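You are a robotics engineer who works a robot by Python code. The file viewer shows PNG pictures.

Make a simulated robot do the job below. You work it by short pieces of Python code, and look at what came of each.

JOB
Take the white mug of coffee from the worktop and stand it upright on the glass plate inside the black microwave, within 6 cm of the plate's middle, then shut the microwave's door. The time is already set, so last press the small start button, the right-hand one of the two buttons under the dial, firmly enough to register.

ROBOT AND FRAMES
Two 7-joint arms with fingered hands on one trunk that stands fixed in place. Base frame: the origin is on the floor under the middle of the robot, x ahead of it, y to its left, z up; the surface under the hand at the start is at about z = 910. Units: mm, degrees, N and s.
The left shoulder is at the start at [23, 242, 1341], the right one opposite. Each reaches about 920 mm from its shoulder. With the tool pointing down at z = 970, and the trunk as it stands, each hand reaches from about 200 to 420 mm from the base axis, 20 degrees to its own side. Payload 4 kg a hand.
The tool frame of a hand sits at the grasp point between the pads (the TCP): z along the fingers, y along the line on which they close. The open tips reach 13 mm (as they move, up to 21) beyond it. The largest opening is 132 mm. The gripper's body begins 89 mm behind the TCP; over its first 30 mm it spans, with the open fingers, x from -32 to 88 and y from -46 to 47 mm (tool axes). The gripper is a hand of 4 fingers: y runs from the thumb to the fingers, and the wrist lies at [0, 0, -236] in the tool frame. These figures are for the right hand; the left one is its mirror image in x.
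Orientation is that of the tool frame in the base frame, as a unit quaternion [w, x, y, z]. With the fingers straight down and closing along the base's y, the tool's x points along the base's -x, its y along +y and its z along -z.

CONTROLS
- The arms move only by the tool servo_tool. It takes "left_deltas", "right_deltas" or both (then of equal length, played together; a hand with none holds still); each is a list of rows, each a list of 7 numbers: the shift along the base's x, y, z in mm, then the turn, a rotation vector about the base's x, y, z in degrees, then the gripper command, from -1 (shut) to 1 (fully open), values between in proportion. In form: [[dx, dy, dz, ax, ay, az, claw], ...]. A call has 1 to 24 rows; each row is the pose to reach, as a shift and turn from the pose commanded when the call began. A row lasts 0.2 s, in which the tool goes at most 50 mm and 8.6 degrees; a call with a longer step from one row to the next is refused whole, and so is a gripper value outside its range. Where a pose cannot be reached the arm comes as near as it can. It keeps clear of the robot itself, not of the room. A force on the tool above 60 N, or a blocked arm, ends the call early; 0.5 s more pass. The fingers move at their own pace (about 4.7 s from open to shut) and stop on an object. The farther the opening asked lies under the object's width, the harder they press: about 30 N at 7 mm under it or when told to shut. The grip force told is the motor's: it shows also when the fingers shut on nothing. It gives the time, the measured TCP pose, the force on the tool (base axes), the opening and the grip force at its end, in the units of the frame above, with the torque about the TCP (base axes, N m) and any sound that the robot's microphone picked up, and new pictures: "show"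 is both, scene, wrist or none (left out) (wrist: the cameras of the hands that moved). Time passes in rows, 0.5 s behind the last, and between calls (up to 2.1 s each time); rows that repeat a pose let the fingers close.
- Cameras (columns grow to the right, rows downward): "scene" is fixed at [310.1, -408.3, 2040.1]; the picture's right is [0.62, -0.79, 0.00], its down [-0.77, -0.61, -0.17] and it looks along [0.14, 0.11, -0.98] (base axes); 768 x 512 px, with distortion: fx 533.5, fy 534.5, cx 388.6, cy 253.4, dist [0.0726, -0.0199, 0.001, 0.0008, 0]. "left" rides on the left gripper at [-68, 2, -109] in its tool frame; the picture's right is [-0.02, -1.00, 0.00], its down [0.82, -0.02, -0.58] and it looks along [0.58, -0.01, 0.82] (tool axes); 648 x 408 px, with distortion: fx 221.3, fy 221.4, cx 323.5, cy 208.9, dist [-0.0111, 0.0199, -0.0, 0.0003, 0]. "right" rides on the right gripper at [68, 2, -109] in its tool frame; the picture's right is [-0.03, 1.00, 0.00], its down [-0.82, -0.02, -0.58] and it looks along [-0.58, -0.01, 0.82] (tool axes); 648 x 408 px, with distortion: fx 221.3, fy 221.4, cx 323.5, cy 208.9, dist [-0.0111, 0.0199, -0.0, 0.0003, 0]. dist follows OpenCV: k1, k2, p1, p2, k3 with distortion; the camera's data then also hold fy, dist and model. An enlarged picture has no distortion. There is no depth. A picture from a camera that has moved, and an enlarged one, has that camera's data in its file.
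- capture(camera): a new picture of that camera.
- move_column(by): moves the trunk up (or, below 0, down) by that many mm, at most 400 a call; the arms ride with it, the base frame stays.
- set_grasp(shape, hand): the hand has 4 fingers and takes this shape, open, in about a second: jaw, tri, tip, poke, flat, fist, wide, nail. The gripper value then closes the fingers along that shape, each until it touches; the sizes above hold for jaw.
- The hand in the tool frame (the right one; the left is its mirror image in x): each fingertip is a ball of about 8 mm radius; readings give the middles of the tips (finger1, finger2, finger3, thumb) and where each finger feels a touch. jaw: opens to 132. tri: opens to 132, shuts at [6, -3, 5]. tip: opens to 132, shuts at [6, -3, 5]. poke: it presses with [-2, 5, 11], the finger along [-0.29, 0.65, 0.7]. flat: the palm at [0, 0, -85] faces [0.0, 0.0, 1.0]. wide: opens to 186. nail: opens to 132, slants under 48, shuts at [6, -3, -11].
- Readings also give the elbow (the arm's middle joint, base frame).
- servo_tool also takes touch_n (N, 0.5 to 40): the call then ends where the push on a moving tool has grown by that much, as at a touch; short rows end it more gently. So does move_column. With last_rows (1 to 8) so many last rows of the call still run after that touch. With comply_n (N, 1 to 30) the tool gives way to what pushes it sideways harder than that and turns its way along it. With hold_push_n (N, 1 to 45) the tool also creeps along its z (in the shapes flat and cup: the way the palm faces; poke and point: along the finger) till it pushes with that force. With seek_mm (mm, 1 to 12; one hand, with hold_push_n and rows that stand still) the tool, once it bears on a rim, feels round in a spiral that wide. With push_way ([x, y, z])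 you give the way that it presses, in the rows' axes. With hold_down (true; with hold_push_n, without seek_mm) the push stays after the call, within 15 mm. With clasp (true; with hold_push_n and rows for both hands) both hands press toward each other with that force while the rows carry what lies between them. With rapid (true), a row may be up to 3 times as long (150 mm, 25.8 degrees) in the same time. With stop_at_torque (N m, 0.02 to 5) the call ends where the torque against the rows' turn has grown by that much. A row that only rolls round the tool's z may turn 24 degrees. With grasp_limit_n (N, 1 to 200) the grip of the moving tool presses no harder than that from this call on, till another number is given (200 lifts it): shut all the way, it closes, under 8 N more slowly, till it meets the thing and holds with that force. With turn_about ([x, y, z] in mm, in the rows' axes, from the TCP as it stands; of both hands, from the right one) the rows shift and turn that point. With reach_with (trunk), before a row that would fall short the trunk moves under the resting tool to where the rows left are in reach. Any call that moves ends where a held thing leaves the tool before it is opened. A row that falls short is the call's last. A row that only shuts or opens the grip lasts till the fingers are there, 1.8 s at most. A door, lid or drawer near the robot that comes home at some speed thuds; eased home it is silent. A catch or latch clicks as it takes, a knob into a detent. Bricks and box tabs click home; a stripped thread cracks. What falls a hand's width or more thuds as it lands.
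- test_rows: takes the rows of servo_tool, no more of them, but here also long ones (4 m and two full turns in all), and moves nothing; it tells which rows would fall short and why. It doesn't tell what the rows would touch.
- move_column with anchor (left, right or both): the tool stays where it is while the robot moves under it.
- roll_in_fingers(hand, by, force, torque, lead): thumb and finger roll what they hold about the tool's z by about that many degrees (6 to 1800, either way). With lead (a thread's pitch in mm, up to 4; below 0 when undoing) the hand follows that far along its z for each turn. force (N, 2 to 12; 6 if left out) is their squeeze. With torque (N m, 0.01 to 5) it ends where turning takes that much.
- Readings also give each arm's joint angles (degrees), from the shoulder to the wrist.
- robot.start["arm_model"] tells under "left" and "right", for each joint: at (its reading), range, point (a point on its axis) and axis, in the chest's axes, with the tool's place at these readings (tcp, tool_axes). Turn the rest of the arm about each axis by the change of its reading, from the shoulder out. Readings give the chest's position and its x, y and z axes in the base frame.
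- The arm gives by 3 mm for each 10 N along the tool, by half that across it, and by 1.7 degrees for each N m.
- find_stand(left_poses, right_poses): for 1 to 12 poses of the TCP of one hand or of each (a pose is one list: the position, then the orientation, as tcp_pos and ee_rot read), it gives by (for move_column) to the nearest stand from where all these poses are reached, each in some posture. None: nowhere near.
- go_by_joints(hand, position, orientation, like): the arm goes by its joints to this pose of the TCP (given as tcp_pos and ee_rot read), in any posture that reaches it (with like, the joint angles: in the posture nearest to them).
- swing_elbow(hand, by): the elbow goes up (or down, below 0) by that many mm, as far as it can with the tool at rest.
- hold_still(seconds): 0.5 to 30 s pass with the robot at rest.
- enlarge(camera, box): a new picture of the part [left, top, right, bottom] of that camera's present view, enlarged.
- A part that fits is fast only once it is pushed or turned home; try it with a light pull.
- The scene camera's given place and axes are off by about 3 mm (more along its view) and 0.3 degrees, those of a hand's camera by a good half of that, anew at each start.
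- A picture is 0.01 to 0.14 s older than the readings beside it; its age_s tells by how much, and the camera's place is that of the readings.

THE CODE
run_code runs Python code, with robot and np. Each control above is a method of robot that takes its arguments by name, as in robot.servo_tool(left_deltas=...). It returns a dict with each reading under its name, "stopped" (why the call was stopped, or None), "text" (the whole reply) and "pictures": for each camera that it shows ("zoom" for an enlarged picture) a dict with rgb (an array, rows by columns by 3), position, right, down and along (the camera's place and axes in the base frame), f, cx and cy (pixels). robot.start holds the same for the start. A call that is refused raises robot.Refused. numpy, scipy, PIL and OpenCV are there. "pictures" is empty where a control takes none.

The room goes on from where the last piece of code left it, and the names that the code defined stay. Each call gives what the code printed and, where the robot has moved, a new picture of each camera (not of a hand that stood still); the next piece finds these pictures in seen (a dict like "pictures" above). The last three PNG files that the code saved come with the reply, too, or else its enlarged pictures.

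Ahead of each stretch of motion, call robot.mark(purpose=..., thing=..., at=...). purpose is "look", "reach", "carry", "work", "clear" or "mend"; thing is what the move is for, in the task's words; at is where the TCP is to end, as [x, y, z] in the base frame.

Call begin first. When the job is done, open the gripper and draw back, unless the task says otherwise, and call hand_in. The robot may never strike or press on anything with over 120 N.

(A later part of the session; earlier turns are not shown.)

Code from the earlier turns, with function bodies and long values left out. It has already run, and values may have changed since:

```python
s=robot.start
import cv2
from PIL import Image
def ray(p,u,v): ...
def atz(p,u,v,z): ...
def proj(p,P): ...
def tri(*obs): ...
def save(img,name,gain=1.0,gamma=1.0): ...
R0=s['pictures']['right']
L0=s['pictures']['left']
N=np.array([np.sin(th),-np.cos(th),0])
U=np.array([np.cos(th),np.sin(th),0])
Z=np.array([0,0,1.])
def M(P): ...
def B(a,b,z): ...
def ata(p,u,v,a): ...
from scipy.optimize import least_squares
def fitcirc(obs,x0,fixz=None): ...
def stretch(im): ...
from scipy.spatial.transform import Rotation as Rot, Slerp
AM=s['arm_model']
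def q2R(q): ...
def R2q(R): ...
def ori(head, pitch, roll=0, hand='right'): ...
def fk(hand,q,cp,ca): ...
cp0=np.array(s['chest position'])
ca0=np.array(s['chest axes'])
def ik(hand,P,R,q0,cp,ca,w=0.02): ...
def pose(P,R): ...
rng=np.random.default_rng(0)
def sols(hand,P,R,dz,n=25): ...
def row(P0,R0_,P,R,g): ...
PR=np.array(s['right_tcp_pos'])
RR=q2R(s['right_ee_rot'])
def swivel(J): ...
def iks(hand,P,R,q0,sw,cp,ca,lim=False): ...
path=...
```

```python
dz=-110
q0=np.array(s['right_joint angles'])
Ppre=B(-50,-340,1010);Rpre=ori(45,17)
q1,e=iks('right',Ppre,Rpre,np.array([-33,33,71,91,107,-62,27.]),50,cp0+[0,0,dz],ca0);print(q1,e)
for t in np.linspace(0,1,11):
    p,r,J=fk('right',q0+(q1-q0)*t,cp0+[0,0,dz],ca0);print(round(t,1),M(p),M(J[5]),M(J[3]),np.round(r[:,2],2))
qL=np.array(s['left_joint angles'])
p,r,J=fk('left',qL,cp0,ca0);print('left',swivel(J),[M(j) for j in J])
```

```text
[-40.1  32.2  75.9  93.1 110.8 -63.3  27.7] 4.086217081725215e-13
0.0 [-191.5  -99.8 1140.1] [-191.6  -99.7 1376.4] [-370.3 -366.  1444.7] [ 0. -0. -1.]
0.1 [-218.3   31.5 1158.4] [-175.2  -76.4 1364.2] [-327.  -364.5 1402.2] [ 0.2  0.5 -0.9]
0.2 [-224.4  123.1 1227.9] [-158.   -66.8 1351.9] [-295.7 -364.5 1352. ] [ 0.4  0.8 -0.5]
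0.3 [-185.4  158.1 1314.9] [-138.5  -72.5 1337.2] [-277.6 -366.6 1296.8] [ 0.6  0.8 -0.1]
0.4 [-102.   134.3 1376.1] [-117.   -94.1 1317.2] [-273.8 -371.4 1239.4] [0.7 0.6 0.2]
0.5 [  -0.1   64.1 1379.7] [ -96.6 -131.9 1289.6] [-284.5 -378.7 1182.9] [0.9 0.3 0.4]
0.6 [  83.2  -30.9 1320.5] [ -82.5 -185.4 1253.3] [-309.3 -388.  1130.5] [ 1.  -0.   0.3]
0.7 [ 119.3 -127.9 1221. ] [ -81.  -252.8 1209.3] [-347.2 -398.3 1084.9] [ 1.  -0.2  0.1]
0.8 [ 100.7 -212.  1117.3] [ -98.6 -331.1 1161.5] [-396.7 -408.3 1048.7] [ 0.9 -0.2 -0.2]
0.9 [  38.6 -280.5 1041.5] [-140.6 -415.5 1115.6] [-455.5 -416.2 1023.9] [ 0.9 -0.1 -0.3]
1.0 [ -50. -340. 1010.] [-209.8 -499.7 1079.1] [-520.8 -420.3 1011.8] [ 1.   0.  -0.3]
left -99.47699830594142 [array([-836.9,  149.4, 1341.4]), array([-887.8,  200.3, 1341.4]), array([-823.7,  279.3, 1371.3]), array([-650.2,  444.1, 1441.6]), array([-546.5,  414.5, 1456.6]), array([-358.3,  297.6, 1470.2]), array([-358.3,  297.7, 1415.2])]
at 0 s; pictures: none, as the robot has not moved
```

```python
def rod(ax,a):
    K=np.array([[0,-ax[2],ax[1]],[ax[2],0,-ax[0]],[-ax[1],ax[0],0]]);return np.eye(3)+np.sin(a)*K+(1-np.cos(a))*K@K
AX={h:np.array(AM[h]['axis'])/np.linalg.norm(AM[h]['axis'],axis=1)[:,None] for h in AM};PT={h:np.array(AM[h]['point']) for h in AM}
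def fkj(hand,q,cp,ca):
    m=AM[hand];T=np.array(ca).T.copy();t=np.array(cp,float);J=[];A=[]
    for i in range(7):
        ax=AX[hand][i];p=PT[hand][i];J.append(T@p+t);A.append(T@ax)
        Ri=rod(ax,np.radians(q[i]-m['at'][i]));t=T@(p-Ri@p)+t;T=T@Ri
    P=T@np.array(m['tcp'])+t;R=T@np.array(m['tool_axes']).T;J=np.array(J);A=np.array(A)
    return P,R,J,np.vstack([np.cross(A,P-J).T/1000,A.T])
def follow(hand,q,poses,cp,ca,n=10,k=0.0):
    q=np.array(q,float);out=[];rg=np.array(AM[hand]['range']);mid=rg.mean(1)
    for P,R in poses:
        p0,r0,_,_=fkj(hand,q,cp,ca);rv=Rot.from_matrix(R@r0.T).as_rotvec()
        for t in np.linspace(0,1,n+1)[1:]:
            Pt=p0+(P-p0)*t;Rt=Rot.from_rotvec(rv*t).as_matrix()@r0
            for it in range(3):
                p,r,J,Ja=fkj(hand,q,cp,ca);e=np.r_[(Pt-p)/1000,Rot.from_matrix(Rt@r.T).as_rotvec()]
                Pi=Ja.T@np.linalg.inv(Ja@Ja.T+1e-5*np.eye(6))
                q=q+np.degrees(Pi@e)+k*(np.eye(7)-Pi@Ja)@(mid-q)
        out.append(q.copy())
    return out
for sg in (1,-1):
    ps=[(B(-160,-180,1180),ori(45,65,sg*120)),(B(-110,-270,1100),ori(45,40,sg*60)),(B(-30,-320,1000),ori(45,15,0)),(B(50,-240,962),ori(45,15,0)),(B(-90,-100,1030),ori(35,15,0)),(B(-60,230,1030),ori(20,15,0))]
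    for q in follow('right',q0,ps,cp0,ca0): print(sg,np.round(q),round(swivel(fkj('right',q,cp0,ca0)[2])))
```

```text
1 [ 57. 132. -65. 131. -75.  50.  33.] 110
1 [  93.  139. -106.  117.  -68.   34.  -70.] 97
1 [ 145.  148. -120.   79.  -60.   56. -173.] 56
1 [ 161.  143. -134.   69.  -64.   49. -175.] 49
1 [ 143.  160. -142.  123. -126.   25. -108.] 51
1 [ 196.  210. -154.  103. -204.   28. -100.] -40
-1 [ 37. 140. -60. 131. -62.  33. 143.] 129
-1 [  71.  135. -102.  117.  -35.   19.  145.] 117
-1 [ 118.  131. -137.   79.   -4.   40.  154.] 100
-1 [ 141.  123. -157.   69.   -4.   35.  153.] 94
-1 [ 129.  141. -149.  123.   -7.  -13.  147.] 78
-1 [ 191.  168. -193.  103.  -38.  -54.  140.] 16
at 0 s; pictures: none, as the robot has not moved
```

```python
import time
from scipy.sparse import lil_matrix
def optpath(qs,qe,Pe,Re,cp,K=16,wn=12,wp=5,wr=0.7,wq=0.6,we=0.15,init=None):
    Q0=np.linspace(qs,qe,K+1)[1:] if init is None else init
    rg=np.array(AM['right']['range'])
    def res(x):
        Q=np.vstack([qs,x.reshape(K,7)]);F=[fkj('right',q,cp,ca0) for q in Q];out=[]
        for i in range(K):
            dq=np.radians(Q[i+1]-Q[i]);Ja=(F[i][3]+F[i+1][3])/2
            nv=np.linalg.svd(Ja)[2][-1]
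            lim=np.maximum(0,np.maximum(rg[:,0]+12-Q[i+1],Q[i+1]-rg[:,1]+12))*0.1
            out.append(np.r_[wq*dq,wn*nv*(nv@dq),wp*(F[i+1][0]-F[i][0])/1000,wr*(F[i+1][1]-F[i][1]).ravel()/1.414,lim])
        out.append(np.r_[(F[-1][0]-Pe)*0.05,(F[-1][1]-Re).ravel()*8,we*np.radians(Q[-1]-qe)])
        return np.concatenate(out)
    m=33;S=lil_matrix((K*m+19,K*7),dtype=int)
    for i in range(K): S[i*m:(i+1)*m,max(0,i-1)*7:(i+1)*7]=1
    S[K*m:,-7:]=1
    o=least_squares(res,Q0.ravel(),jac_sparsity=S,max_nfev=80,x_scale=10)
    return o.x.reshape(K,7),o.cost
t0=time.time()
Pe=B(-40,-330,1120);Re=ori(45,17)
qe,e=iks('right',Pe,Re,q1,55,cp0,ca0);print(qe)
Q,c=optpath(q0,qe,Pe,Re,cp0);print(c,time.time()-t0)
def show(Q,cp):
    pr=None
    for q in Q:
        p,r,J,Ja=fkj('right',q,cp,ca0);z=r[:,2]
        print(np.round(q),'tcp',np.round(M(p)),'el',np.round(M(J[3])),'hd %.0f pitch %.0f'%(np.degrees(np.arctan2(z@U,z@N)),-np.degrees(np.arcsin(np.clip(z[2],-1,1)))),'sw %.0f'%swivel(J),'sv %.2f'%np.linalg.svd(Ja)[1][-1],'' if pr is None else round(np.degrees(Rot.from_matrix(r@pr.T).magnitude())));pr=r
show(np.vstack([q0,Q]),cp0)
```

```text
[-43.3  34.2  73.   93.1 114.1 -58.4  27. ]
0.8568196680877872 3.6883010864257812
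[ 18. 129. -17. 122. -56.  75. 106.] tcp [-192. -100. 1250.] el [-370. -366. 1555.] hd -33 pitch 89 sw 120 sv 0.15 
[  9. 120. -13. 109. -48.  79. 102.] tcp [-165.  -80. 1232.] el [-323. -357. 1517.] hd 150 pitch 76 sw 116 sv 0.12 15
[ -1. 112.  -8.  96. -40.  83.  98.] tcp [-140.  -64. 1213.] el [-288. -352. 1469.] hd 143 pitch 61 sw 112 sv 0.09 16
[-11. 104.  -1.  85. -31.  85.  94.] tcp [-117.  -53. 1193.] el [-269. -353. 1417.] hd 134 pitch 46 sw 108 sv 0.06 17
[-22.  97.   6.  77. -19.  85.  90.] tcp [ -96.  -47. 1174.] el [-264. -357. 1372.] hd 125 pitch 30 sw 108 sv 0.04 18
[-34.  94.  10.  73.  -3.  82.  84.] tcp [ -77.  -48. 1157.] el [-267. -363. 1347.] hd 115 pitch 16 sw 113 sv 0.03 17
[-45.  92.  10.  72.  16.  78.  76.] tcp [ -59.  -51. 1142.] el [-270. -367. 1333.] hd 104 pitch 5 sw 121 sv 0.03 17
[-47.  88.   7.  77.  33.  73.  69.] tcp [ -45.  -61. 1129.] el [-287. -384. 1311.] hd 89 pitch -6 sw 124 sv 0.02 19
[-49.  76.  13.  85.  41.  63.  65.] tcp [ -34.  -79. 1119.] el [-331. -415. 1267.] hd 72 pitch -14 sw 115 sv 0.06 20
[-52.  66.  20.  94.  51.  51.  61.] tcp [ -24. -100. 1114.] el [-377. -437. 1237.] hd 56 pitch -16 sw 106 sv 0.10 17
[-54.  57.  27. 103.  61.  37.  55.] tcp [ -16. -124. 1112.] el [-422. -450. 1214.] hd 42 pitch -12 sw 97 sv 0.14 15
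[-54.  49.  34. 109.  72.  23.  49.] tcp [ -10. -152. 1111.] el [-464. -455. 1194.] hd 34 pitch -6 sw 88 sv 0.11 13
[-54.  43.  43. 112.  84.   7.  43.] tcp [  -9. -184. 1112.] el [-496. -455. 1181.] hd 30 pitch 2 sw 80 sv 0.04 10
[-54.  39.  51. 112.  96.  -7.  37.] tcp [ -11. -218. 1113.] el [-516. -455. 1175.] hd 30 pitch 8 sw 75 sv 0.04 9
[-53.  36.  59. 109. 107. -23.  32.] tcp [ -17. -254. 1115.] el [-528. -453. 1170.] hd 34 pitch 13 sw 71 sv 0.10 8
[-52.  36.  65. 102. 116. -37.  27.] tcp [ -27. -291. 1117.] el [-531. -452. 1169.] hd 39 pitch 16 sw 68 sv 0.15 7
[-52.  37.  70.  93. 124. -51.  22.] tcp [ -40. -329. 1120.] el [-526. -454. 1171.] hd 45 pitch 17 sw 66 sv 0.16 7
at 0 s; pictures: none, as the robot has not moved
```

```python
def boxd(P,lo=np.array([-25,0,910]),hi=np.array([382,485,1196])):
    m=M(P);return np.linalg.norm(np.maximum(0,np.maximum(lo-m,m-hi)))
def optpath(qs,qe,Pe,Re,cp,K=16,wn=12,wp=5,wr=0.8,wq=0.6,we=0.2,init=None,svm=0.05):
    Q0=np.linspace(qs,qe,K+1)[1:] if init is None else init
    rg=np.array(AM['right']['range'])
    def res(x):
        Q=np.vstack([qs,x.reshape(K,7)]);F=[fkj('right',q,cp,ca0) for q in Q];out=[]
        for i in range(K):
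            dq=np.radians(Q[i+1]-Q[i]);Ja=(F[i][3]+F[i+1][3])/2
            _,sv,vt=np.linalg.svd(Ja);nv=vt[-1]
            lim=np.maximum(0,np.maximum(rg[:,0]+15-Q[i+1],Q[i+1]-rg[:,1]+15))*0.1
            out.append(np.r_[wq*dq,wn*nv*(nv@dq),wp*(F[i+1][0]-F[i][0])/1000,wr*(F[i+1][1]-F[i][1]).ravel()/1.414,lim,0.02*max(0,160-boxd(F[i+1][0])),8*max(0,svm-sv[-1])])
        out.append(np.r_[(F[-1][0]-Pe)*0.05,(F[-1][1]-Re).ravel()*8,we*np.radians(Q[-1]-qe)])
        return np.concatenate(out)
    m=35;S=lil_matrix((K*m+19,K*7),dtype=int)
    for i in range(K): S[i*m:(i+1)*m,max(0,i-1)*7:(i+1)*7]=1
    S[K*m:,-7:]=1
    o=least_squares(res,Q0.ravel(),jac_sparsity=S,max_nfev=150,x_scale=10)
    return o.x.reshape(K,7),o.cost
tt=np.linspace(0,1,17)[1:,None]
cands=[]
tail=[(B(50,-240,1070),ori(45,15)),(B(-50,-140,1140),ori(42,15)),(B(-90,20,1140),ori(38,15)),(B(-60,200,1140),ori(28,15)),(B(60,250,1140),ori(22,15)),(B(180,289,1120),ori(22,15))]
for ps_,pw in ((1,1),(2.2,0.4),(0.5,2)):
    init=q0+(qe-q0)*tt**np.array([ps_]*4+[pw]*3)
    Q,c=optpath(q0,qe,Pe,Re,cp0,init=init);print(c);show(Q,cp0);cands.append(Q)
    ps=[fkj('right',q,cp0,ca0)[:2] for q in Q]+tail
    print(robot.test_rows(right_deltas=[row(PR,RR,P,R,1) for P,R in ps])['text'])
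```

```text
1.0588606647348897
[  8. 121. -13. 110. -47.  82. 101.] tcp [-181.  -89. 1227.] el [-322. -354. 1518.] hd 165 pitch 74 sw 117 sv 0.12 
[ -3. 113.  -8.  97. -38.  89.  96.] tcp [-172.  -81. 1203.] el [-285. -346. 1472.] hd 160 pitch 58 sw 115 sv 0.09 17
[-16. 106.  -1.  87. -29.  94.  91.] tcp [-166.  -78. 1180.] el [-264. -343. 1424.] hd 153 pitch 42 sw 114 sv 0.07 17
[-31. 101.   6.  78. -17.  98.  86.] tcp [-162.  -82. 1158.] el [-255. -343. 1385.] hd 146 pitch 26 sw 117 sv 0.05 17
[-45.  97.  10.  73.  -2.  99.  78.] tcp [-157.  -88. 1140.] el [-257. -349. 1355.] hd 135 pitch 12 sw 124 sv 0.05 18
[-48.  87.   9.  74.  10.  96.  76.] tcp [-148. -101. 1127.] el [-289. -386. 1309.] hd 118 pitch -3 sw 122 sv 0.02 23
[-50.  73.  14.  79.  21.  87.  75.] tcp [-131. -119. 1117.] el [-345. -423. 1256.] hd 96 pitch -17 sw 116 sv 0.07 25
[-51.  62.  16.  86.  32.  76.  72.] tcp [-108. -136. 1110.] el [-398. -441. 1219.] hd 74 pitch -25 sw 109 sv 0.11 22
[-51.  52.  20.  95.  43.  61.  67.] tcp [ -82. -149. 1107.] el [-445. -448. 1190.] hd 52 pitch -27 sw 101 sv 0.14 20
[-51.  44.  26. 105.  57.  43.  59.] tcp [ -57. -160. 1107.] el [-486. -447. 1169.] hd 35 pitch -20 sw 90 sv 0.16 18
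[-51.  37.  35. 113.  72.  22.  51.] tcp [ -40. -180. 1109.] el [-522. -443. 1154.] hd 26 pitch -9 sw 79 sv 0.11 15
[-50.  32.  47. 116.  87.  -2.  43.] tcp [ -31. -206. 1112.] el [-545. -436. 1141.] hd 27 pitch 2 sw 70 sv 0.01 13
[-50.  32.  56. 113. 102. -18.  35.] tcp [ -29. -236. 1115.] el [-546. -438. 1145.] hd 31 pitch 9 sw 67 sv 0.08 9
[-50.  32.  62. 108. 109. -30.  31.] tcp [ -31. -267. 1116.] el [-544. -441. 1149.] hd 35 pitch 12 sw 66 sv 0.13 6
[-50.  34.  67. 101. 116. -41.  27.] tcp [ -34. -298. 1118.] el [-537. -445. 1155.] hd 40 pitch 15 sw 64 sv 0.16 6
[-50.  36.  71.  93. 122. -52.  23.] tcp [ -40. -329. 1120.] el [-525. -450. 1165.] hd 45 pitch 17 sw 64 sv 0.16 5
right hand would fall short: row 11, 12, 13, 14, 15, 16, 18, 19, 20, 21, 22 (row 11: joint 1, 5 at its end (1 is at the shoulder); short by 8.0 mm and 87.0 degrees; another posture of the arm reaches the last pose; with reach_with the robot looks for a place from which the rows are in reach)
right fingertips at the last pose, as now bent (base frame): [[819.0, -522.0, 1138.0], [811.0, -519.0, 1103.0], [869.0, -383.0, 1103.0], [877.0, -386.0, 1138.0]]
1.0588677039366123
[  8. 121. -13. 110. -47.  82. 101.] tcp [-181.  -88. 1227.] el [-322. -354. 1519.] hd 165 pitch 74 sw 117 sv 0.12 
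[ -3. 113.  -8.  98. -38.  89.  96.] tcp [-173.  -80. 1203.] el [-285. -346. 1472.] hd 160 pitch 58 sw 115 sv 0.09 17
[-16. 106.  -1.  87. -29.  94.  91.] tcp [-166.  -77. 1180.] el [-264. -343. 1424.] hd 153 pitch 42 sw 114 sv 0.07 17
[-31. 101.   6.  78. -17.  98.  86.] tcp [-163.  -80. 1158.] el [-255. -343. 1385.] hd 146 pitch 26 sw 117 sv 0.05 17
[-45.  97.  10.  73.  -2.  99.  79.] tcp [-158.  -87. 1141.] el [-257. -349. 1355.] hd 135 pitch 12 sw 124 sv 0.05 18
[-47.  87.   9.  74.  10.  95.  76.] tcp [-149. -100. 1127.] el [-288. -386. 1309.] hd 118 pitch -3 sw 122 sv 0.02 23
[-50.  73.  14.  79.  21.  87.  75.] tcp [-132. -118. 1117.] el [-346. -423. 1256.] hd 97 pitch -17 sw 116 sv 0.07 25
[-51.  62.  16.  86.  32.  76.  72.] tcp [-109. -135. 1111.] el [-398. -441. 1219.] hd 74 pitch -26 sw 109 sv 0.11 22
[-51.  52.  20.  95.  43.  61.  67.] tcp [ -83. -148. 1107.] el [-446. -448. 1190.] hd 52 pitch -27 sw 101 sv 0.14 20
[-51.  44.  26. 105.  57.  43.  59.] tcp [ -58. -160. 1107.] el [-487. -447. 1169.] hd 35 pitch -20 sw 90 sv 0.16 18
[-51.  37.  35. 114.  72.  22.  51.] tcp [ -40. -179. 1109.] el [-523. -443. 1154.] hd 26 pitch -9 sw 79 sv 0.11 15
[-50.  32.  47. 116.  87.  -2.  43.] tcp [ -31. -206. 1112.] el [-545. -436. 1141.] hd 27 pitch 2 sw 70 sv 0.01 13
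[-50.  32.  56. 113. 102. -18.  35.] tcp [ -29. -236. 1115.] el [-547. -438. 1145.] hd 31 pitch 9 sw 67 sv 0.08 9
[-50.  32.  62. 108. 109. -30.  31.] tcp [ -31. -266. 1116.] el [-544. -441. 1149.] hd 35 pitch 12 sw 66 sv 0.13 6
[-50.  34.  67. 101. 116. -41.  27.] tcp [ -35. -298. 1118.] el [-537. -445. 1155.] hd 40 pitch 15 sw 64 sv 0.16 6
[-50.  36.  71.  93. 122. -52.  23.] tcp [ -40. -329. 1120.] el [-525. -450. 1165.] hd 45 pitch 17 sw 64 sv 0.16 5
right hand would fall short: row 11, 12, 13, 14, 15, 16, 18, 19, 20, 21, 22 (row 11: joint 1, 5 at its end (1 is at the shoulder); short by 8.0 mm and 87.0 degrees; another posture of the arm reaches the last pose; with reach_with the robot looks for a place from which the rows are in reach)
right fingertips at the last pose, as now bent (base frame): [[819.0, -522.0, 1138.0], [811.0, -519.0, 1103.0], [869.0, -383.0, 1103.0], [877.0, -386.0, 1138.0]]
1.027800785510394
[  8. 120. -12. 109. -46.  82. 100.] tcp [-184.  -82. 1231.] el [-320. -355. 1515.] hd 161 pitch 73 sw 116 sv 0.12 
[ -4. 111.  -6.  97. -36.  89.  94.] tcp [-177.  -68. 1211.] el [-283. -348. 1464.] hd 156 pitch 55 sw 113 sv 0.09 18
[-17. 104.   1.  87. -25.  94.  89.] tcp [-174.  -60. 1192.] el [-263. -346. 1414.] hd 150 pitch 37 sw 111 sv 0.06 19
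[-32.  99.   8.  80. -11.  97.  81.] tcp [-173.  -59. 1175.] el [-257. -347. 1376.] hd 143 pitch 19 sw 115 sv 0.05 19
[-40.  91.   8.  79.   4.  96.  75.] tcp [-169.  -68. 1161.] el [-275. -373. 1327.] hd 129 pitch -0 sw 117 sv 0.02 23
[-43.  76.  13.  81.  12.  92.  75.] tcp [-159.  -87. 1151.] el [-325. -410. 1263.] hd 112 pitch -17 sw 110 sv 0.06 24
[-46.  66.  16.  85.  21.  85.  75.] tcp [-145. -105. 1144.] el [-370. -429. 1228.] hd 95 pitch -27 sw 106 sv 0.09 19
[-50.  58.  19.  91.  30.  76.  74.] tcp [-126. -123. 1139.] el [-414. -442. 1204.] hd 75 pitch -32 sw 103 sv 0.12 18
[-51.  51.  22.  98.  40.  64.  71.] tcp [-103. -139. 1135.] el [-454. -448. 1185.] hd 55 pitch -32 sw 97 sv 0.15 17
[-51.  44.  25. 105.  50.  51.  66.] tcp [ -80. -156. 1132.] el [-489. -447. 1167.] hd 39 pitch -28 sw 90 sv 0.17 15
[-51.  38.  31. 112.  62.  36.  59.] tcp [ -61. -176. 1129.] el [-522. -443. 1153.] hd 28 pitch -20 sw 82 sv 0.15 13
[-51.  33.  39. 116.  75.  19.  52.] tcp [ -46. -201. 1127.] el [-547. -438. 1145.] hd 23 pitch -10 sw 75 sv 0.09 11
[-50.  29.  50. 117.  87.  -2.  46.] tcp [ -36. -229. 1125.] el [-562. -433. 1138.] hd 24 pitch 0 sw 69 sv 0.01 11
[-50.  30.  59. 113. 103. -20.  37.] tcp [ -33. -261. 1123.] el [-558. -437. 1144.] hd 30 pitch 8 sw 66 sv 0.09 10
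[-50.  32.  66. 105. 113. -37.  30.] tcp [ -35. -295. 1121.] el [-546. -442. 1150.] hd 37 pitch 14 sw 64 sv 0.15 9
[-50.  36.  71.  93. 121. -53.  24.] tcp [ -40. -329. 1120.] el [-525. -448. 1162.] hd 45 pitch 17 sw 63 sv 0.16 9
right hand would fall short: row 12, 13, 14, 15, 16, 17, 18, 19, 20, 21, 22 (row 12: joint 2, 5 at its end (1 is at the shoulder); short by 6.0 mm and 52.0 degrees; another posture of the arm reaches the last pose; with reach_with the robot looks for a place from which the rows are in reach)
right fingertips at the last pose, as now bent (base frame): [[819.0, -522.0, 1138.0], [811.0, -519.0, 1103.0], [869.0, -383.0, 1103.0], [877.0, -386.0, 1138.0]]
at 0 s; pictures: scene
```

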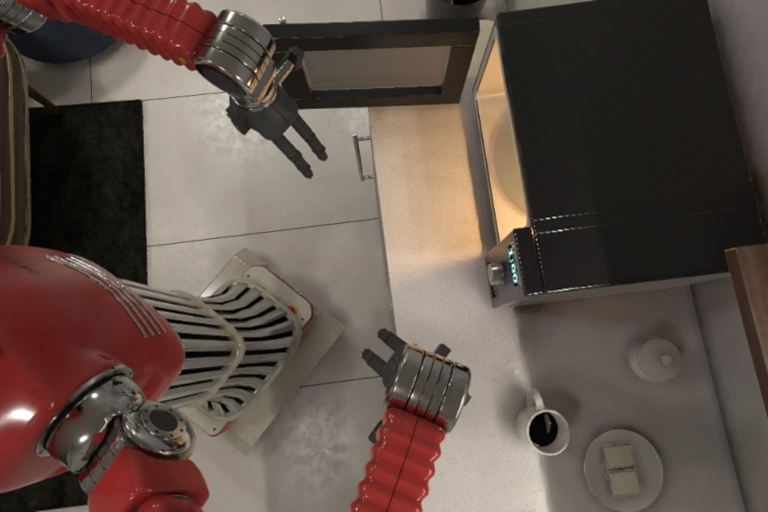

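```python
def jl(qe,cp=cp0,n=21):
    F=[fkj('right',q0+(qe-q0)*t,cp,ca0) for t in np.linspace(0,1,n)]
    P=np.array([f[0] for f in F]);d=P[-1]-P[0];L=np.linalg.norm(d);d/=L
    tpar=np.clip((P-P[0])@d,0,L);dev=np.linalg.norm(P-P[0]-tpar[:,None]*d,axis=1).max()
    return dev,np.linalg.norm(np.diff(P,axis=0),axis=1).sum(),min(boxd(p) for p in P),min(P[0,2],P[-1,2])-P[:,2].min(),F[-1]
from scipy.optimize import minimize
def cost(q,wrot):
    dev,L,cl,sink,F=jl(q,n=13)
    rem=np.linalg.norm(F[0]-B(-30,-320,1100));ang=np.degrees(Rot.from_matrix(F[1]@Re.T).magnitude())
    return L+1.1*rem+wrot*ang+5*max(0,dev-170)+5*max(0,190-cl)+5*max(0,sink-30)+3*max(0,swivel(F[2])-60)+3*max(0,35-swivel(F[2]))
for wrot in (1.5,3,6):
    o=minimize(cost,qe,args=(wrot,),method='Powell',bounds=[(-50,100),(-10,70),(-100,130),(30,130),(-100,140),(-100,-25),(-150,150)],options=dict(maxfev=2500))
    o=minimize(cost,o.x,args=(wrot,),method='SLSQP',bounds=[(-50,100),(-10,70),(-100,130),(30,130),(-100,140),(-100,-25),(-150,150)],options=dict(maxiter=100,eps=0.05))
    r=jl(o.x);print(wrot,np.round(r[:4]),np.degrees(Rot.from_matrix(r[4][1]@Re.T).magnitude()));show([q0+(o.x-q0)*t for t in (.2,.4,.6,.8,1)],cp0)
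print(np.round(jl(qe)[:4]))
```

```text
1.5 [ 323. 1125.  183.    0.] 31.970023156399456
[  6. 110.   1. 121. -34.  49. 101.] tcp [-245.  109. 1291.] el [-296. -365. 1462.] hd 111 pitch 41 sw 103 sv 0.08 
[ -5.  90.  18. 121. -12.  22.  95.] tcp [-200.  167. 1423.] el [-274. -371. 1350.] hd 98 pitch -3 sw 83 sv 0.02 48
[-17.  71.  36. 120.  10.  -4.  90.] tcp [ -46.   64. 1457.] el [-308. -387. 1241.] hd 61 pitch -22 sw 65 sv 0.07 48
[-28.  52.  53. 120.  32. -30.  85.] tcp [  52. -130. 1324.] el [-394. -406. 1158.] hd 26 pitch -4 sw 53 sv 0.13 47
[-39.  33.  70. 119.  54. -57.  80.] tcp [ -21. -316. 1140.] el [-516. -418. 1119.] hd 13 pitch 29 sw 50 sv 0.17 42
3 [ 342. 1231.  182.    0.] 3.3426524217869886
[  5. 110.   2. 116. -22.  48.  90.] tcp [-229.  122. 1332.] el [-295. -363. 1463.] hd 111 pitch 32 sw 103 sv 0.08 
[ -7.  90.  21. 110.  12.  22.  74.] tcp [-109.  138. 1476.] el [-274. -371. 1351.] hd 88 pitch -14 sw 82 sv 0.03 54
[-20.  71.  39. 105.  46.  -5.  59.] tcp [  78.  -25. 1423.] el [-311. -391. 1244.] hd 45 pitch -17 sw 65 sv 0.06 51
[-32.  52.  58.  99.  80. -32.  43.] tcp [ 100. -215. 1230.] el [-402. -417. 1167.] hd 31 pitch 9 sw 55 sv 0.11 43
[-45.  33.  77.  93. 114. -58.  27.] tcp [ -45. -358. 1134.] el [-528. -434. 1139.] hd 42 pitch 16 sw 54 sv 0.17 28
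6 [ 342. 1229.  182.    0.] 3.2177708825787756
[  5. 110.   2. 116. -22.  48.  90.] tcp [-229.  122. 1332.] el [-295. -363. 1463.] hd 111 pitch 32 sw 103 sv 0.08 
[ -7.  91.  21. 110.  12.  22.  75.] tcp [-109.  138. 1475.] el [-273. -371. 1352.] hd 88 pitch -13 sw 83 sv 0.03 54
[-20.  72.  39. 105.  46.  -5.  59.] tcp [  78.  -23. 1423.] el [-311. -392. 1246.] hd 45 pitch -17 sw 66 sv 0.06 51
[-33.  53.  58.  99.  80. -32.  43.] tcp [ 100. -215. 1231.] el [-401. -418. 1170.] hd 31 pitch 10 sw 56 sv 0.11 43
[-45.  34.  77.  93. 114. -58.  28.] tcp [ -44. -358. 1137.] el [-527. -436. 1142.] hd 42 pitch 17 sw 55 sv 0.17 28
[ 339. 1206.  163.    0.]
at 0 s; pictures: none, as the robot has not moved
```

```python
l1=robot.enlarge(camera='left',box=[448,190,648,408])['pictures']['zoom']
r6=robot.enlarge(camera='right',box=[0,0,320,200])['pictures']['zoom']
r7=robot.enlarge(camera='right',box=[480,60,648,408])['pictures']['zoom']
save(l1['rgb'],'a.png',1,.8);save(r6['rgb'],'b.png',1,.8);save(r7['rgb'],'c.png',1,.7)
print([M(atz(L0,u,v,910)) for u,v in [(590,268),(600,287),(632,346),(645,275)]])
print([M(atz(R0,u,v,910)) for u,v in [(0,0),(245,0)]])
```

```text
[array([-109.7, -546.1,  910. ]), array([-107.9, -665.1,  910. ]), array([ -103.7, -1152.5,   910. ]), array([ -17.2, -664.4,  910. ])]
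[array([  40.9, -504.3,  910. ]), array([-206., -273.,  910.])]
at 0 s; pictures: a.png, b.png, c.png
```

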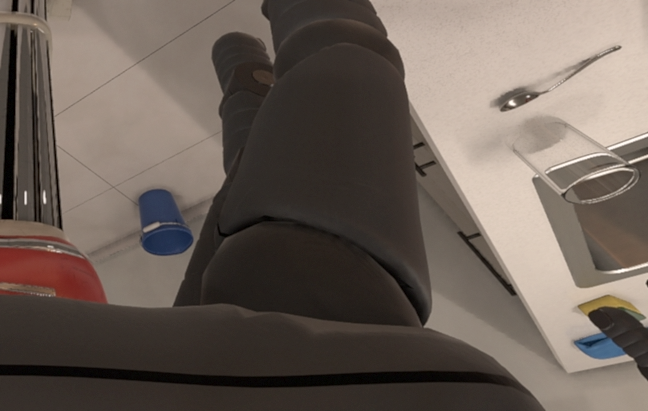

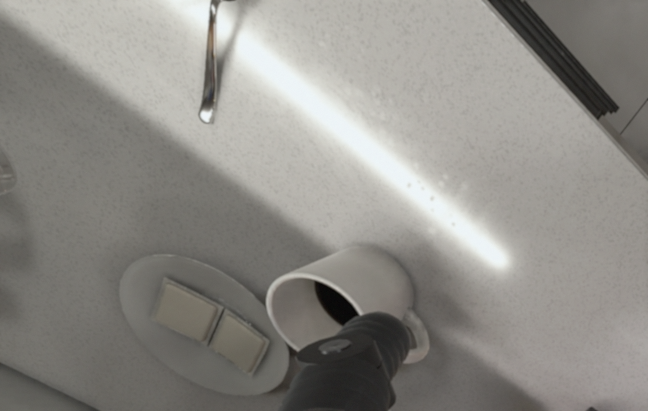

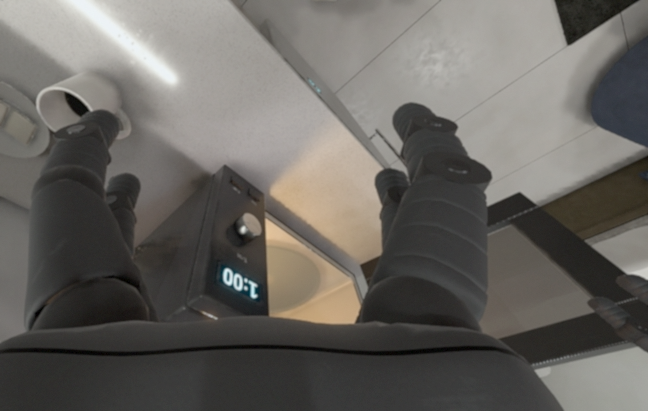

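```python
l2=robot.enlarge(camera='left',box=[568,235,648,305])['pictures']['zoom']
r8=robot.enlarge(camera='right',box=[0,50,80,110])['pictures']['zoom']
z10=robot.enlarge(camera='scene',box=[330,300,570,512])['pictures']['zoom']
save(l2['rgb'],'a.png');save(r8['rgb'],'b.png',1.4);save(z10['rgb'],'c.png')
print('base',M(atz(L0,*proj(L0,atz(l1,540,135,910))[0],910)),M(atz(l1,513,146,910)),M(atz(l1,566,124,910)))
for z in (990,1010,1030,1050): print(z,M(atz(l1,602,185,z)),M(atz(l1,565,197,z)),M(atz(l1,638,172,z)),M(atz(r6,17,180,z)))
```

```text
base [ -81.1 -540.4  910. ] [-115.7 -541.8  910. ] [ -49.4 -537.5  910. ]
990 [ -79.7 -554.7  990. ] [-120.3 -554.   990. ] [ -42.  -551.7  990. ] [  98.4 -440.3  990. ]
1010 [ -92.8 -503.2 1010. ] [-131.2 -502.5 1010. ] [ -57.3 -500.3 1010. ] [  79.9 -424.3 1010. ]
1030 [-106.  -451.7 1030. ] [-142.  -451.1 1030. ] [ -72.6 -449.  1030. ] [  61.4 -408.3 1030. ]
1050 [-119.2 -400.2 1050. ] [-152.9 -399.6 1050. ] [ -87.9 -397.7 1050. ] [  43.  -392.3 1050. ]
at 0 s; pictures: a.png, b.png, c.png
```

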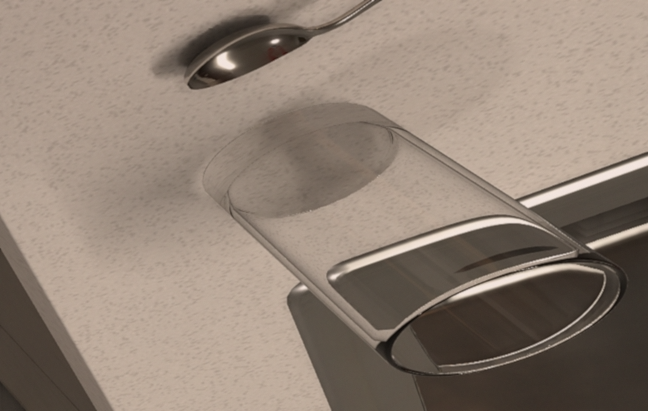

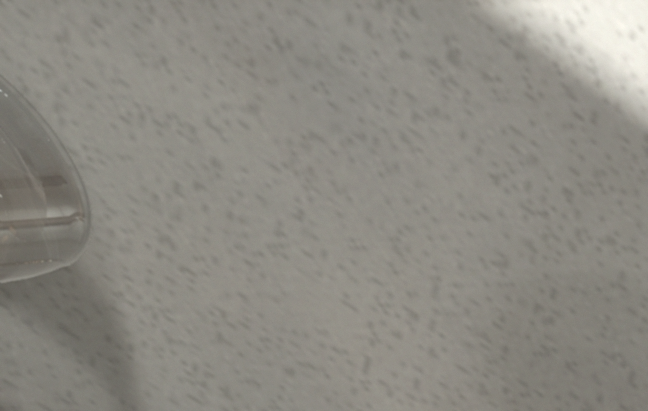

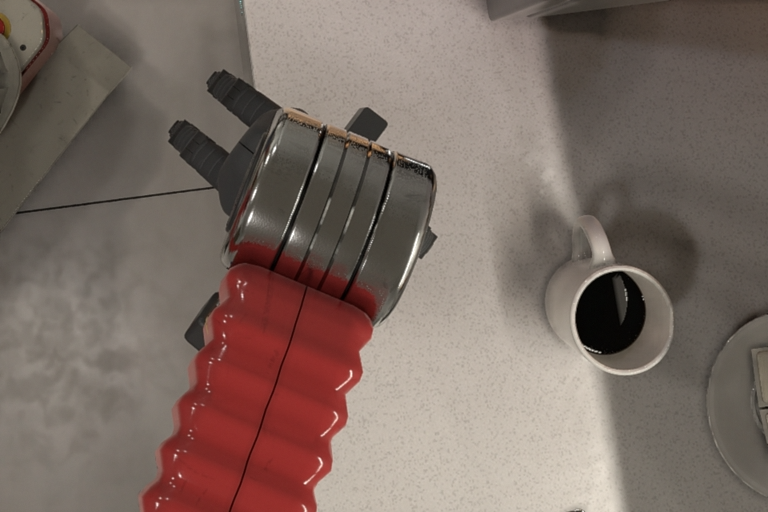

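```python
Pe=B(-50,-330,1135);Re=ori(42,17)
qe,e=iks('right',Pe,Re,q1,50,cp0,ca0);print(qe,e,Pe)
ST=dict(s)
def upd(r,pr=True):
    for k,v in r.items():
        if k not in('pictures',): ST[k]=v
    if pr: print(r['text'])
    return r
robot.mark(purpose='reach',thing='white mug of coffee',at=[float(v) for v in B(46,-244,962)])
try:
    r=upd(robot.go_by_joints(hand='right',position=[float(v) for v in Pe],orientation=R2q(Re),like=[float(v) for v in qe]))
except robot.Refused as ex: print('refused',ex)
```

```text
[-40.9  31.   76.3  98.7 107.3 -59.4  34. ] 3.9904591121349086e-13 [ 239.8 -725.3 1135. ]
time_s: 7.6
left_tcp_pos: [467.3, -63.0, 1231.4]
left_ee_rot: [0.001, -0.001, 1.0, 0.0]
left_contact_force: [-0.5, 0.2, -0.1]
left_moment: [0.03, 0.01, 0.03]
left_gripper_width: 131.8
left_finger_force: 0.0
left_shape: jaw
left_fingertips: [[-18.0, 74.4, 4.8], [18.5, 74.7, 4.6], [18.2, -74.3, 4.7], [-18.6, -73.8, 4.5]]
left_joint angles: [107.1, 5.7, -90.2, 82.0, -74.0, 93.6, -13.1]
left_elbow: [363.7, 249.8, 1436.7]
right_tcp_pos: [239.3, -724.5, 1134.1]
right_ee_rot: [0.015, 0.803, -0.018, 0.596]
right_contact_force: [1.0, -0.8, 0.7]
right_moment: [0.01, -0.01, -0.03]
right_gripper_width: 131.8
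right_finger_force: 0.1
right_shape: jaw
right_fingertips: [[17.7, 73.8, 5.2], [-17.7, 73.6, 4.9], [-18.6, -74.2, 5.1], [17.7, -74.4, 4.8]]
right_joint angles: [-52.4, 33.6, 73.3, 98.5, 119.2, -49.9, 28.4]
right_elbow: [-194.7, -462.1, 1169.3]
trunk travel left (down, up): [-567.0, 189.0]
chest position: [2.9, -0.3, 1339.7]
chest axes: [[0.9999, 0.0001, -0.0119], [-0.0001, 1.0, 0.0], [0.0119, 0.0, 0.9999]]
at 8 s; pictures: scene, right
```

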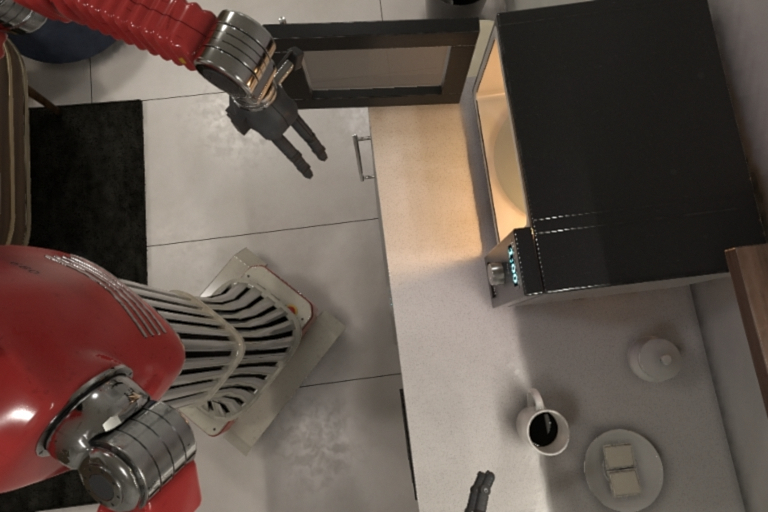

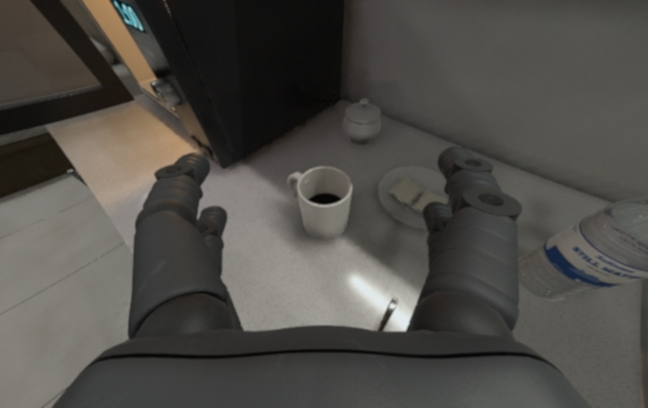

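```python
R1=seen['right']
r9=robot.enlarge(camera='right',box=[260,160,388,242])['pictures']['zoom']
def cur(h): return np.array(ST[h+'_tcp_pos']),q2R(ST[h+'_ee_rot'])
def circ(c,r,n=72): t=np.linspace(0,2*np.pi,n);return np.array(c)+r*np.stack([np.cos(t),np.sin(t),0*t],1)
def over(p,curves,name,gamma=0.8):
    im=((p['rgb']/255.)**gamma*255).astype(np.uint8).copy()
    for C in curves:
        for u,v in proj(p,C):
            if abs(u)<5000 and abs(v)<5000: cv2.circle(im,(int(round(u)),int(round(v))),1,(255,0,0),-1)
    Image.fromarray(im).save(name)
over(r9,[circ([374.4,-732.6,998],40),circ([374.4,-732.6,910],39)],'a.png')
P,R=cur('right')
ps=[(B(-10,-298,990),ori(44,15)),(B(46,-244,962),ori(45,15)),(B(30,-240,1000),ori(45,15)),(B(-50,-170,1030),ori(42,15)),(B(-110,-50,1030),ori(40,15)),(B(-110,80,1030),ori(36,15)),(B(-60,200,1030),ori(28,15)),(B(60,250,1030),ori(22,15)),(B(180,289,1030),ori(22,15)),(B(180,289,1008),ori(22,15))]
print(robot.test_rows(right_deltas=[row(P,R,p,r,1) for p,r in ps])['text'])
show(follow('right',ST['right_joint angles'],ps,cp0,ca0),cp0)
```

```text
every row is in reach
right fingertips at the last pose, as now bent (base frame): [[820.0, -523.0, 1025.0], [811.0, -519.0, 990.0], [870.0, -383.0, 990.0], [879.0, -387.0, 1025.0]]
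[-33.  33.  56.  79. 119. -52.   7.] tcp [ -10. -298.  990.] el [-493. -394. 1096.] hd 44 pitch 15 sw 56 sv 0.14 
[-21.  38.  46.  69. 117. -49.   4.] tcp [  46. -244.  962.] el [-435. -361. 1085.] hd 45 pitch 15 sw 51 sv 0.12 1
[-27.  37.  49.  80. 116. -46.  12.] tcp [  30. -240. 1000.] el [-457. -383. 1096.] hd 45 pitch 15 sw 55 sv 0.13 0
[-43.  31.  45. 108. 104. -26.  32.] tcp [ -50. -170. 1030.] el [-533. -416. 1115.] hd 42 pitch 15 sw 65 sv 0.11 3
[-35.  19.  33. 126.  51. -27.  72.] tcp [-110.  -50. 1030.] el [-570. -355. 1058.] hd 40 pitch 15 sw 48 sv 0.13 2
[-13.  -0.  21. 126.  20. -39.  76.] tcp [-110.   80. 1030.] el [-576. -189.  991.] hd 36 pitch 15 sw 7 sv 0.19 4
[  9. -17.  20. 109.  -6. -36.  77.] tcp [ -60.  200. 1030.] el [-556.  -25. 1007.] hd 28 pitch 15 sw -22 sv 0.20 8
[ 31. -14.  30.  81. -19. -26.  82.] tcp [  60.  250. 1030.] el [-456.   48. 1055.] hd 22 pitch 15 sw -29 sv 0.14 6
[ 57.  -2.  48.  35. -38.  -7.  88.] tcp [ 180.  289. 1030.] el [-321.   67. 1162.] hd 22 pitch 15 sw -43 sv 0.03 0
[ 61.  -1.  62.  26. -48.   1.  85.] tcp [ 180.  289. 1008.] el [-309.   65. 1176.] hd 22 pitch 15 sw -57 sv 0.01 0
at 8 s; pictures: scene, a.png
```

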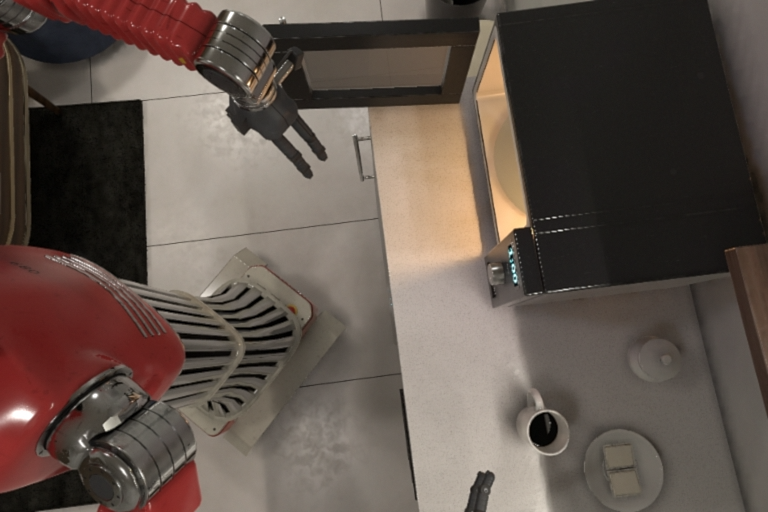

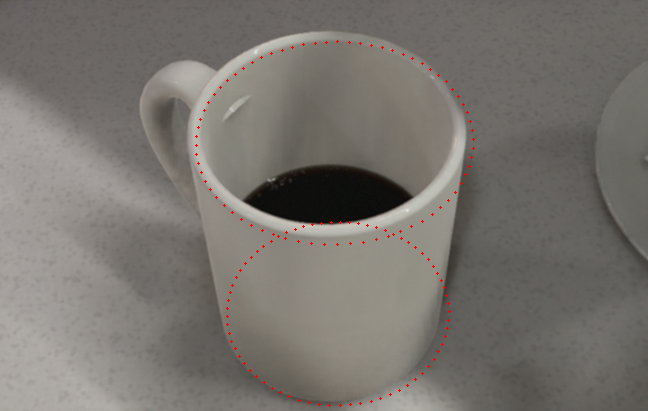

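```python
robot.mark(purpose='reach',thing='white mug of coffee',at=[370.,-731.,962.])
r=upd(robot.move_column(by=-100))
```

```text
time_s: 9.4
left_tcp_pos: [466.2, -62.2, 1132.5]
left_ee_rot: [0.001, -0.001, 1.0, 0.0]
left_contact_force: [0.0, 1.1, -0.4]
left_moment: [-0.03, 0.01, -0.01]
left_gripper_width: 131.8
left_finger_force: 0.0
left_shape: jaw
left_fingertips: [[-18.0, 74.4, 4.8], [18.5, 74.7, 4.6], [18.2, -74.3, 4.7], [-18.6, -73.8, 4.5]]
left_joint angles: [104.0, 5.8, -83.5, 83.6, -79.2, 98.7, -10.6]
left_elbow: [377.9, 247.1, 1315.8]
right_tcp_pos: [239.8, -725.2, 1035.3]
right_ee_rot: [0.015, 0.803, -0.018, 0.596]
right_contact_force: [-0.8, -1.3, 0.3]
right_moment: [-0.03, 0.04, -0.02]
right_gripper_width: 131.8
right_finger_force: 0.0
right_shape: jaw
right_fingertips: [[17.7, 73.8, 5.2], [-17.7, 73.6, 4.9], [-18.6, -74.2, 5.1], [17.7, -74.4, 4.8]]
right_joint angles: [-33.9, 29.5, 79.4, 98.6, 103.0, -65.9, 35.0]
right_elbow: [-137.3, -443.6, 1001.8]
trunk travel left (down, up): [-467.0, 289.0]
chest position: [10.0, -1.1, 1238.4]
chest axes: [[0.9992, 0.0001, -0.0403], [-0.0001, 1.0, 0.0], [0.0403, 0.0, 0.9992]]
at 9 s; pictures: scene, right, left
```

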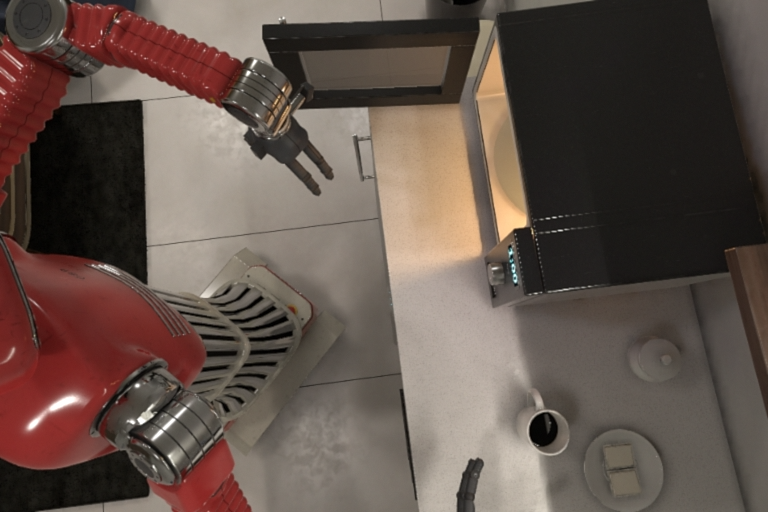

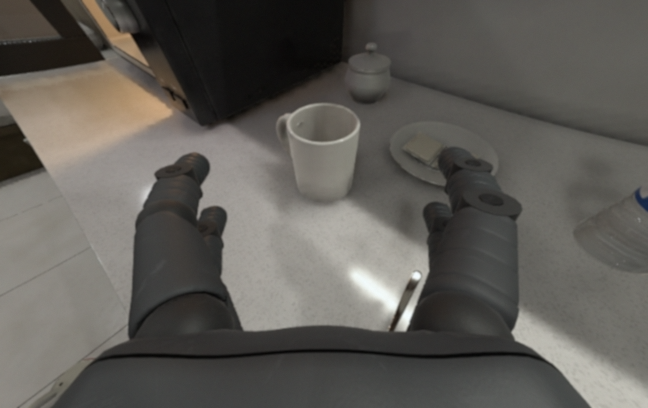

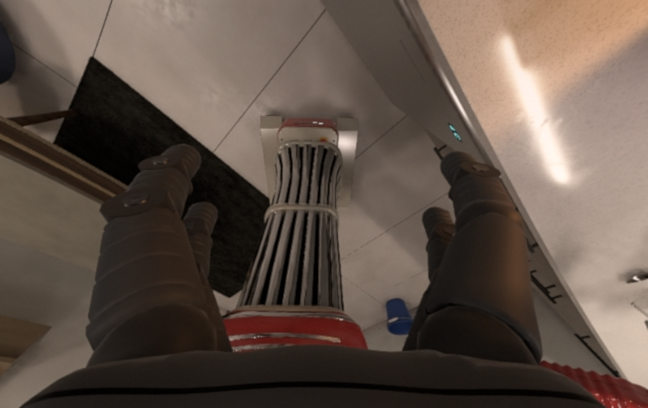

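```python
R2=seen['right']
r10=robot.enlarge(camera='right',box=[230,90,420,210])['pictures']['zoom']
over(r10,[circ([375,-730.5,1000],40),circ([375,-730.5,910],39)],'a.png')
cp=np.array(ST['chest position']);ca=np.array(ST['chest axes'])
P,R=cur('right')
print(robot.test_rows(right_deltas=[row(P,R,p,r,1) for p,r in ps])['text'])
for q in follow('right',ST['right_joint angles'],ps,cp,ca):
    J=fkj('right',q,cp,ca)[2];print(np.round(q),M(J[3]),M(J[5]))
l3=robot.enlarge(camera='left',box=[520,250,648,408])['pictures']['zoom'];save(l3['rgb'],'b.png',1,.8)
```

```text
every row is in reach
right fingertips at the last pose, as now bent (base frame): [[820.0, -522.0, 1024.0], [811.0, -518.0, 989.0], [870.0, -382.0, 989.0], [878.0, -386.0, 1024.0]]
[-26.  31.  70.  91. 102. -63.  28.] [-484.6 -376.4  981.8] [-174.2 -456.5 1051.2]
[-18.  35.  60.  84.  99. -57.  26.] [-436.  -353.7  976.9] [-115.5 -405.3 1023.2]
[-22.  35.  62.  92.  97. -57.  33.] [-448.2 -367.   983.7] [-131.5 -401.3 1061.2]
[-29.  25.  61. 119.  83. -50.  55.] [-520.4 -366.6  968.1] [-219.7 -322.7 1091.2]
[-23.  16.  46. 138.  52. -51.  76.] [-546.3 -308.9  928. ] [-284.9 -196.7 1091.2]
[ -4.   4.  23. 139.  17. -59.  84.] [-521.3 -173.6  886.4] [-294.7  -54.1 1091.2]
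[ 15.  -9.  12. 121. -12. -55.  88.] [-499.8  -31.2  903. ] [-261.6   92.9 1091.1]
[ 33.  -6.  17.  93. -21. -45.  94.] [-416.    29.5  951.8] [-151.7  164.5 1091.1]
[ 53.   2.  20.  56. -24. -30.  99.] [-316.8   50.7 1037.5] [ -31.7  203.5 1091.1]
[ 52.   2.  21.  53. -25. -27. 101.] [-318.7   48.9 1033.8] [ -31.7  203.5 1069.1]
at 9 s; pictures: scene, a.png, b.png
```

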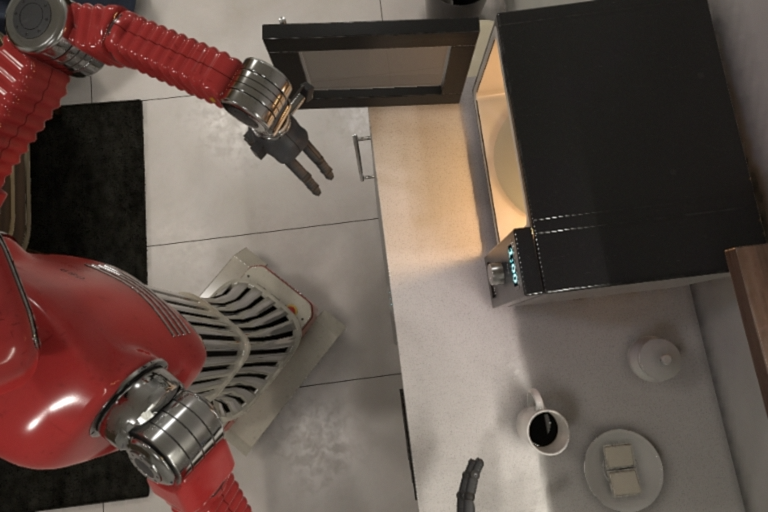

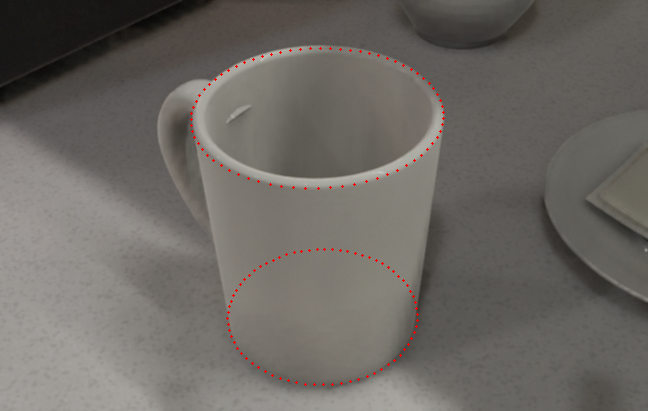

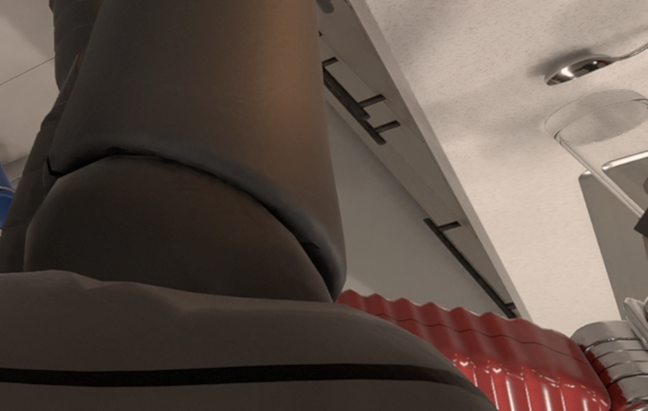

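```python
from scipy.interpolate import CubicSpline, PchipInterpolator
from scipy.spatial.transform import RotationSpline
def prof(n,acc=0.25,dec=0.3):
    t=np.linspace(0,1,2001);v=np.minimum(1,np.minimum(t/max(acc,1e-6),(1-t)/max(dec,1e-6)))*0.92+0.08
    c=np.r_[0,np.cumsum((v[1:]+v[:-1])/2)];c/=c[-1];return np.interp(np.arange(1,n+1)/n,t,c)
def plan(h,wps,n,g0,acc=0.25,dec=0.3,start=None):
    P,R=cur(h) if start is None else start
    Ps=np.array([P]+[w[0] for w in wps]);Rs=Rot.from_matrix(np.array([R]+[w[1] for w in wps]));G=[g0]+[w[2] for w in wps]
    d=np.hypot(np.linalg.norm(np.diff(Ps,axis=0),axis=1),4*np.degrees((Rs[1:]*Rs[:-1].inv()).magnitude()));u=np.r_[0,np.cumsum(d)];u/=u[-1]
    sp=PchipInterpolator(u,Ps);rs=RotationSpline(u,Rs);t=np.clip(prof(n,acc,dec),0,1)
    poses=[(sp(x),rs(x).as_matrix()) for x in t]
    rows=[row(P,R,p,r,float(np.interp(x,u,G))) for (p,r),x in zip(poses,t)]
    PP=np.array([P]+[p for p,_ in poses]);RR_=Rot.from_matrix(np.array([R]+[r for _,r in poses]))
    print('max step %.1f mm %.1f deg'%(np.linalg.norm(np.diff(PP,axis=0),axis=1).max(),np.degrees((RR_[1:]*RR_[:-1].inv()).magnitude()).max()))
    return rows,poses
PG=np.array([371,-730.5,961.]);RG=ori(45,14)
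rows,poses=plan('right',[(np.array([310,-730,982.]),ori(44,15),0.9),(PG,RG,0.68)],9,1.0)
r=upd(robot.servo_tool(right_deltas=rows))
zz=robot.enlarge(camera='scene',box=[440,370,640,512])['pictures']['zoom']
```

```text
max step 22.8 mm 0.7 deg
time_s: 11.8
left_tcp_pos: [468.2, -62.5, 1131.7]
left_ee_rot: [0.001, -0.001, 1.0, 0.0]
left_contact_force: [-0.1, 0.9, -0.6]
left_moment: [0.01, 0.01, -0.01]
left_gripper_width: 131.8
left_finger_force: 0.2
left_shape: jaw
left_fingertips: [[-18.0, 74.4, 4.8], [18.5, 74.7, 4.6], [18.2, -74.3, 4.7], [-18.6, -73.8, 4.5]]
left_joint angles: [103.9, 5.8, -83.6, 83.6, -79.2, 98.7, -10.6]
left_elbow: [374.7, 250.0, 1315.2]
right_tcp_pos: [371.6, -730.8, 959.8]
right_ee_rot: [0.002, 0.79, -0.003, 0.613]
right_contact_force: [-0.1, 0.3, -0.2]
right_moment: [-0.01, -0.03, 0.0]
right_gripper_width: 109.0
right_finger_force: 0.2
right_shape: jaw
right_fingertips: [[17.6, 63.1, 4.6], [-18.1, 62.7, 5.1], [-19.0, -62.6, 5.5], [17.5, -64.4, 5.4]]
right_joint angles: [-16.8, 34.5, 59.8, 84.1, 98.3, -57.6, 25.3]
right_elbow: [-46.1, -463.1, 975.8]
right joints allow a turn about the tool's z of: [180.0, -190.0]
trunk travel left (down, up): [-467.0, 289.0]
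chest position: [10.5, -1.2, 1238.4]
chest axes: [[0.9992, 0.0, -0.0407], [0.0, 1.0, 0.0001], [0.0407, -0.0001, 0.9992]]
at 12 s; pictures: scene, right, 085_zoom.png
```

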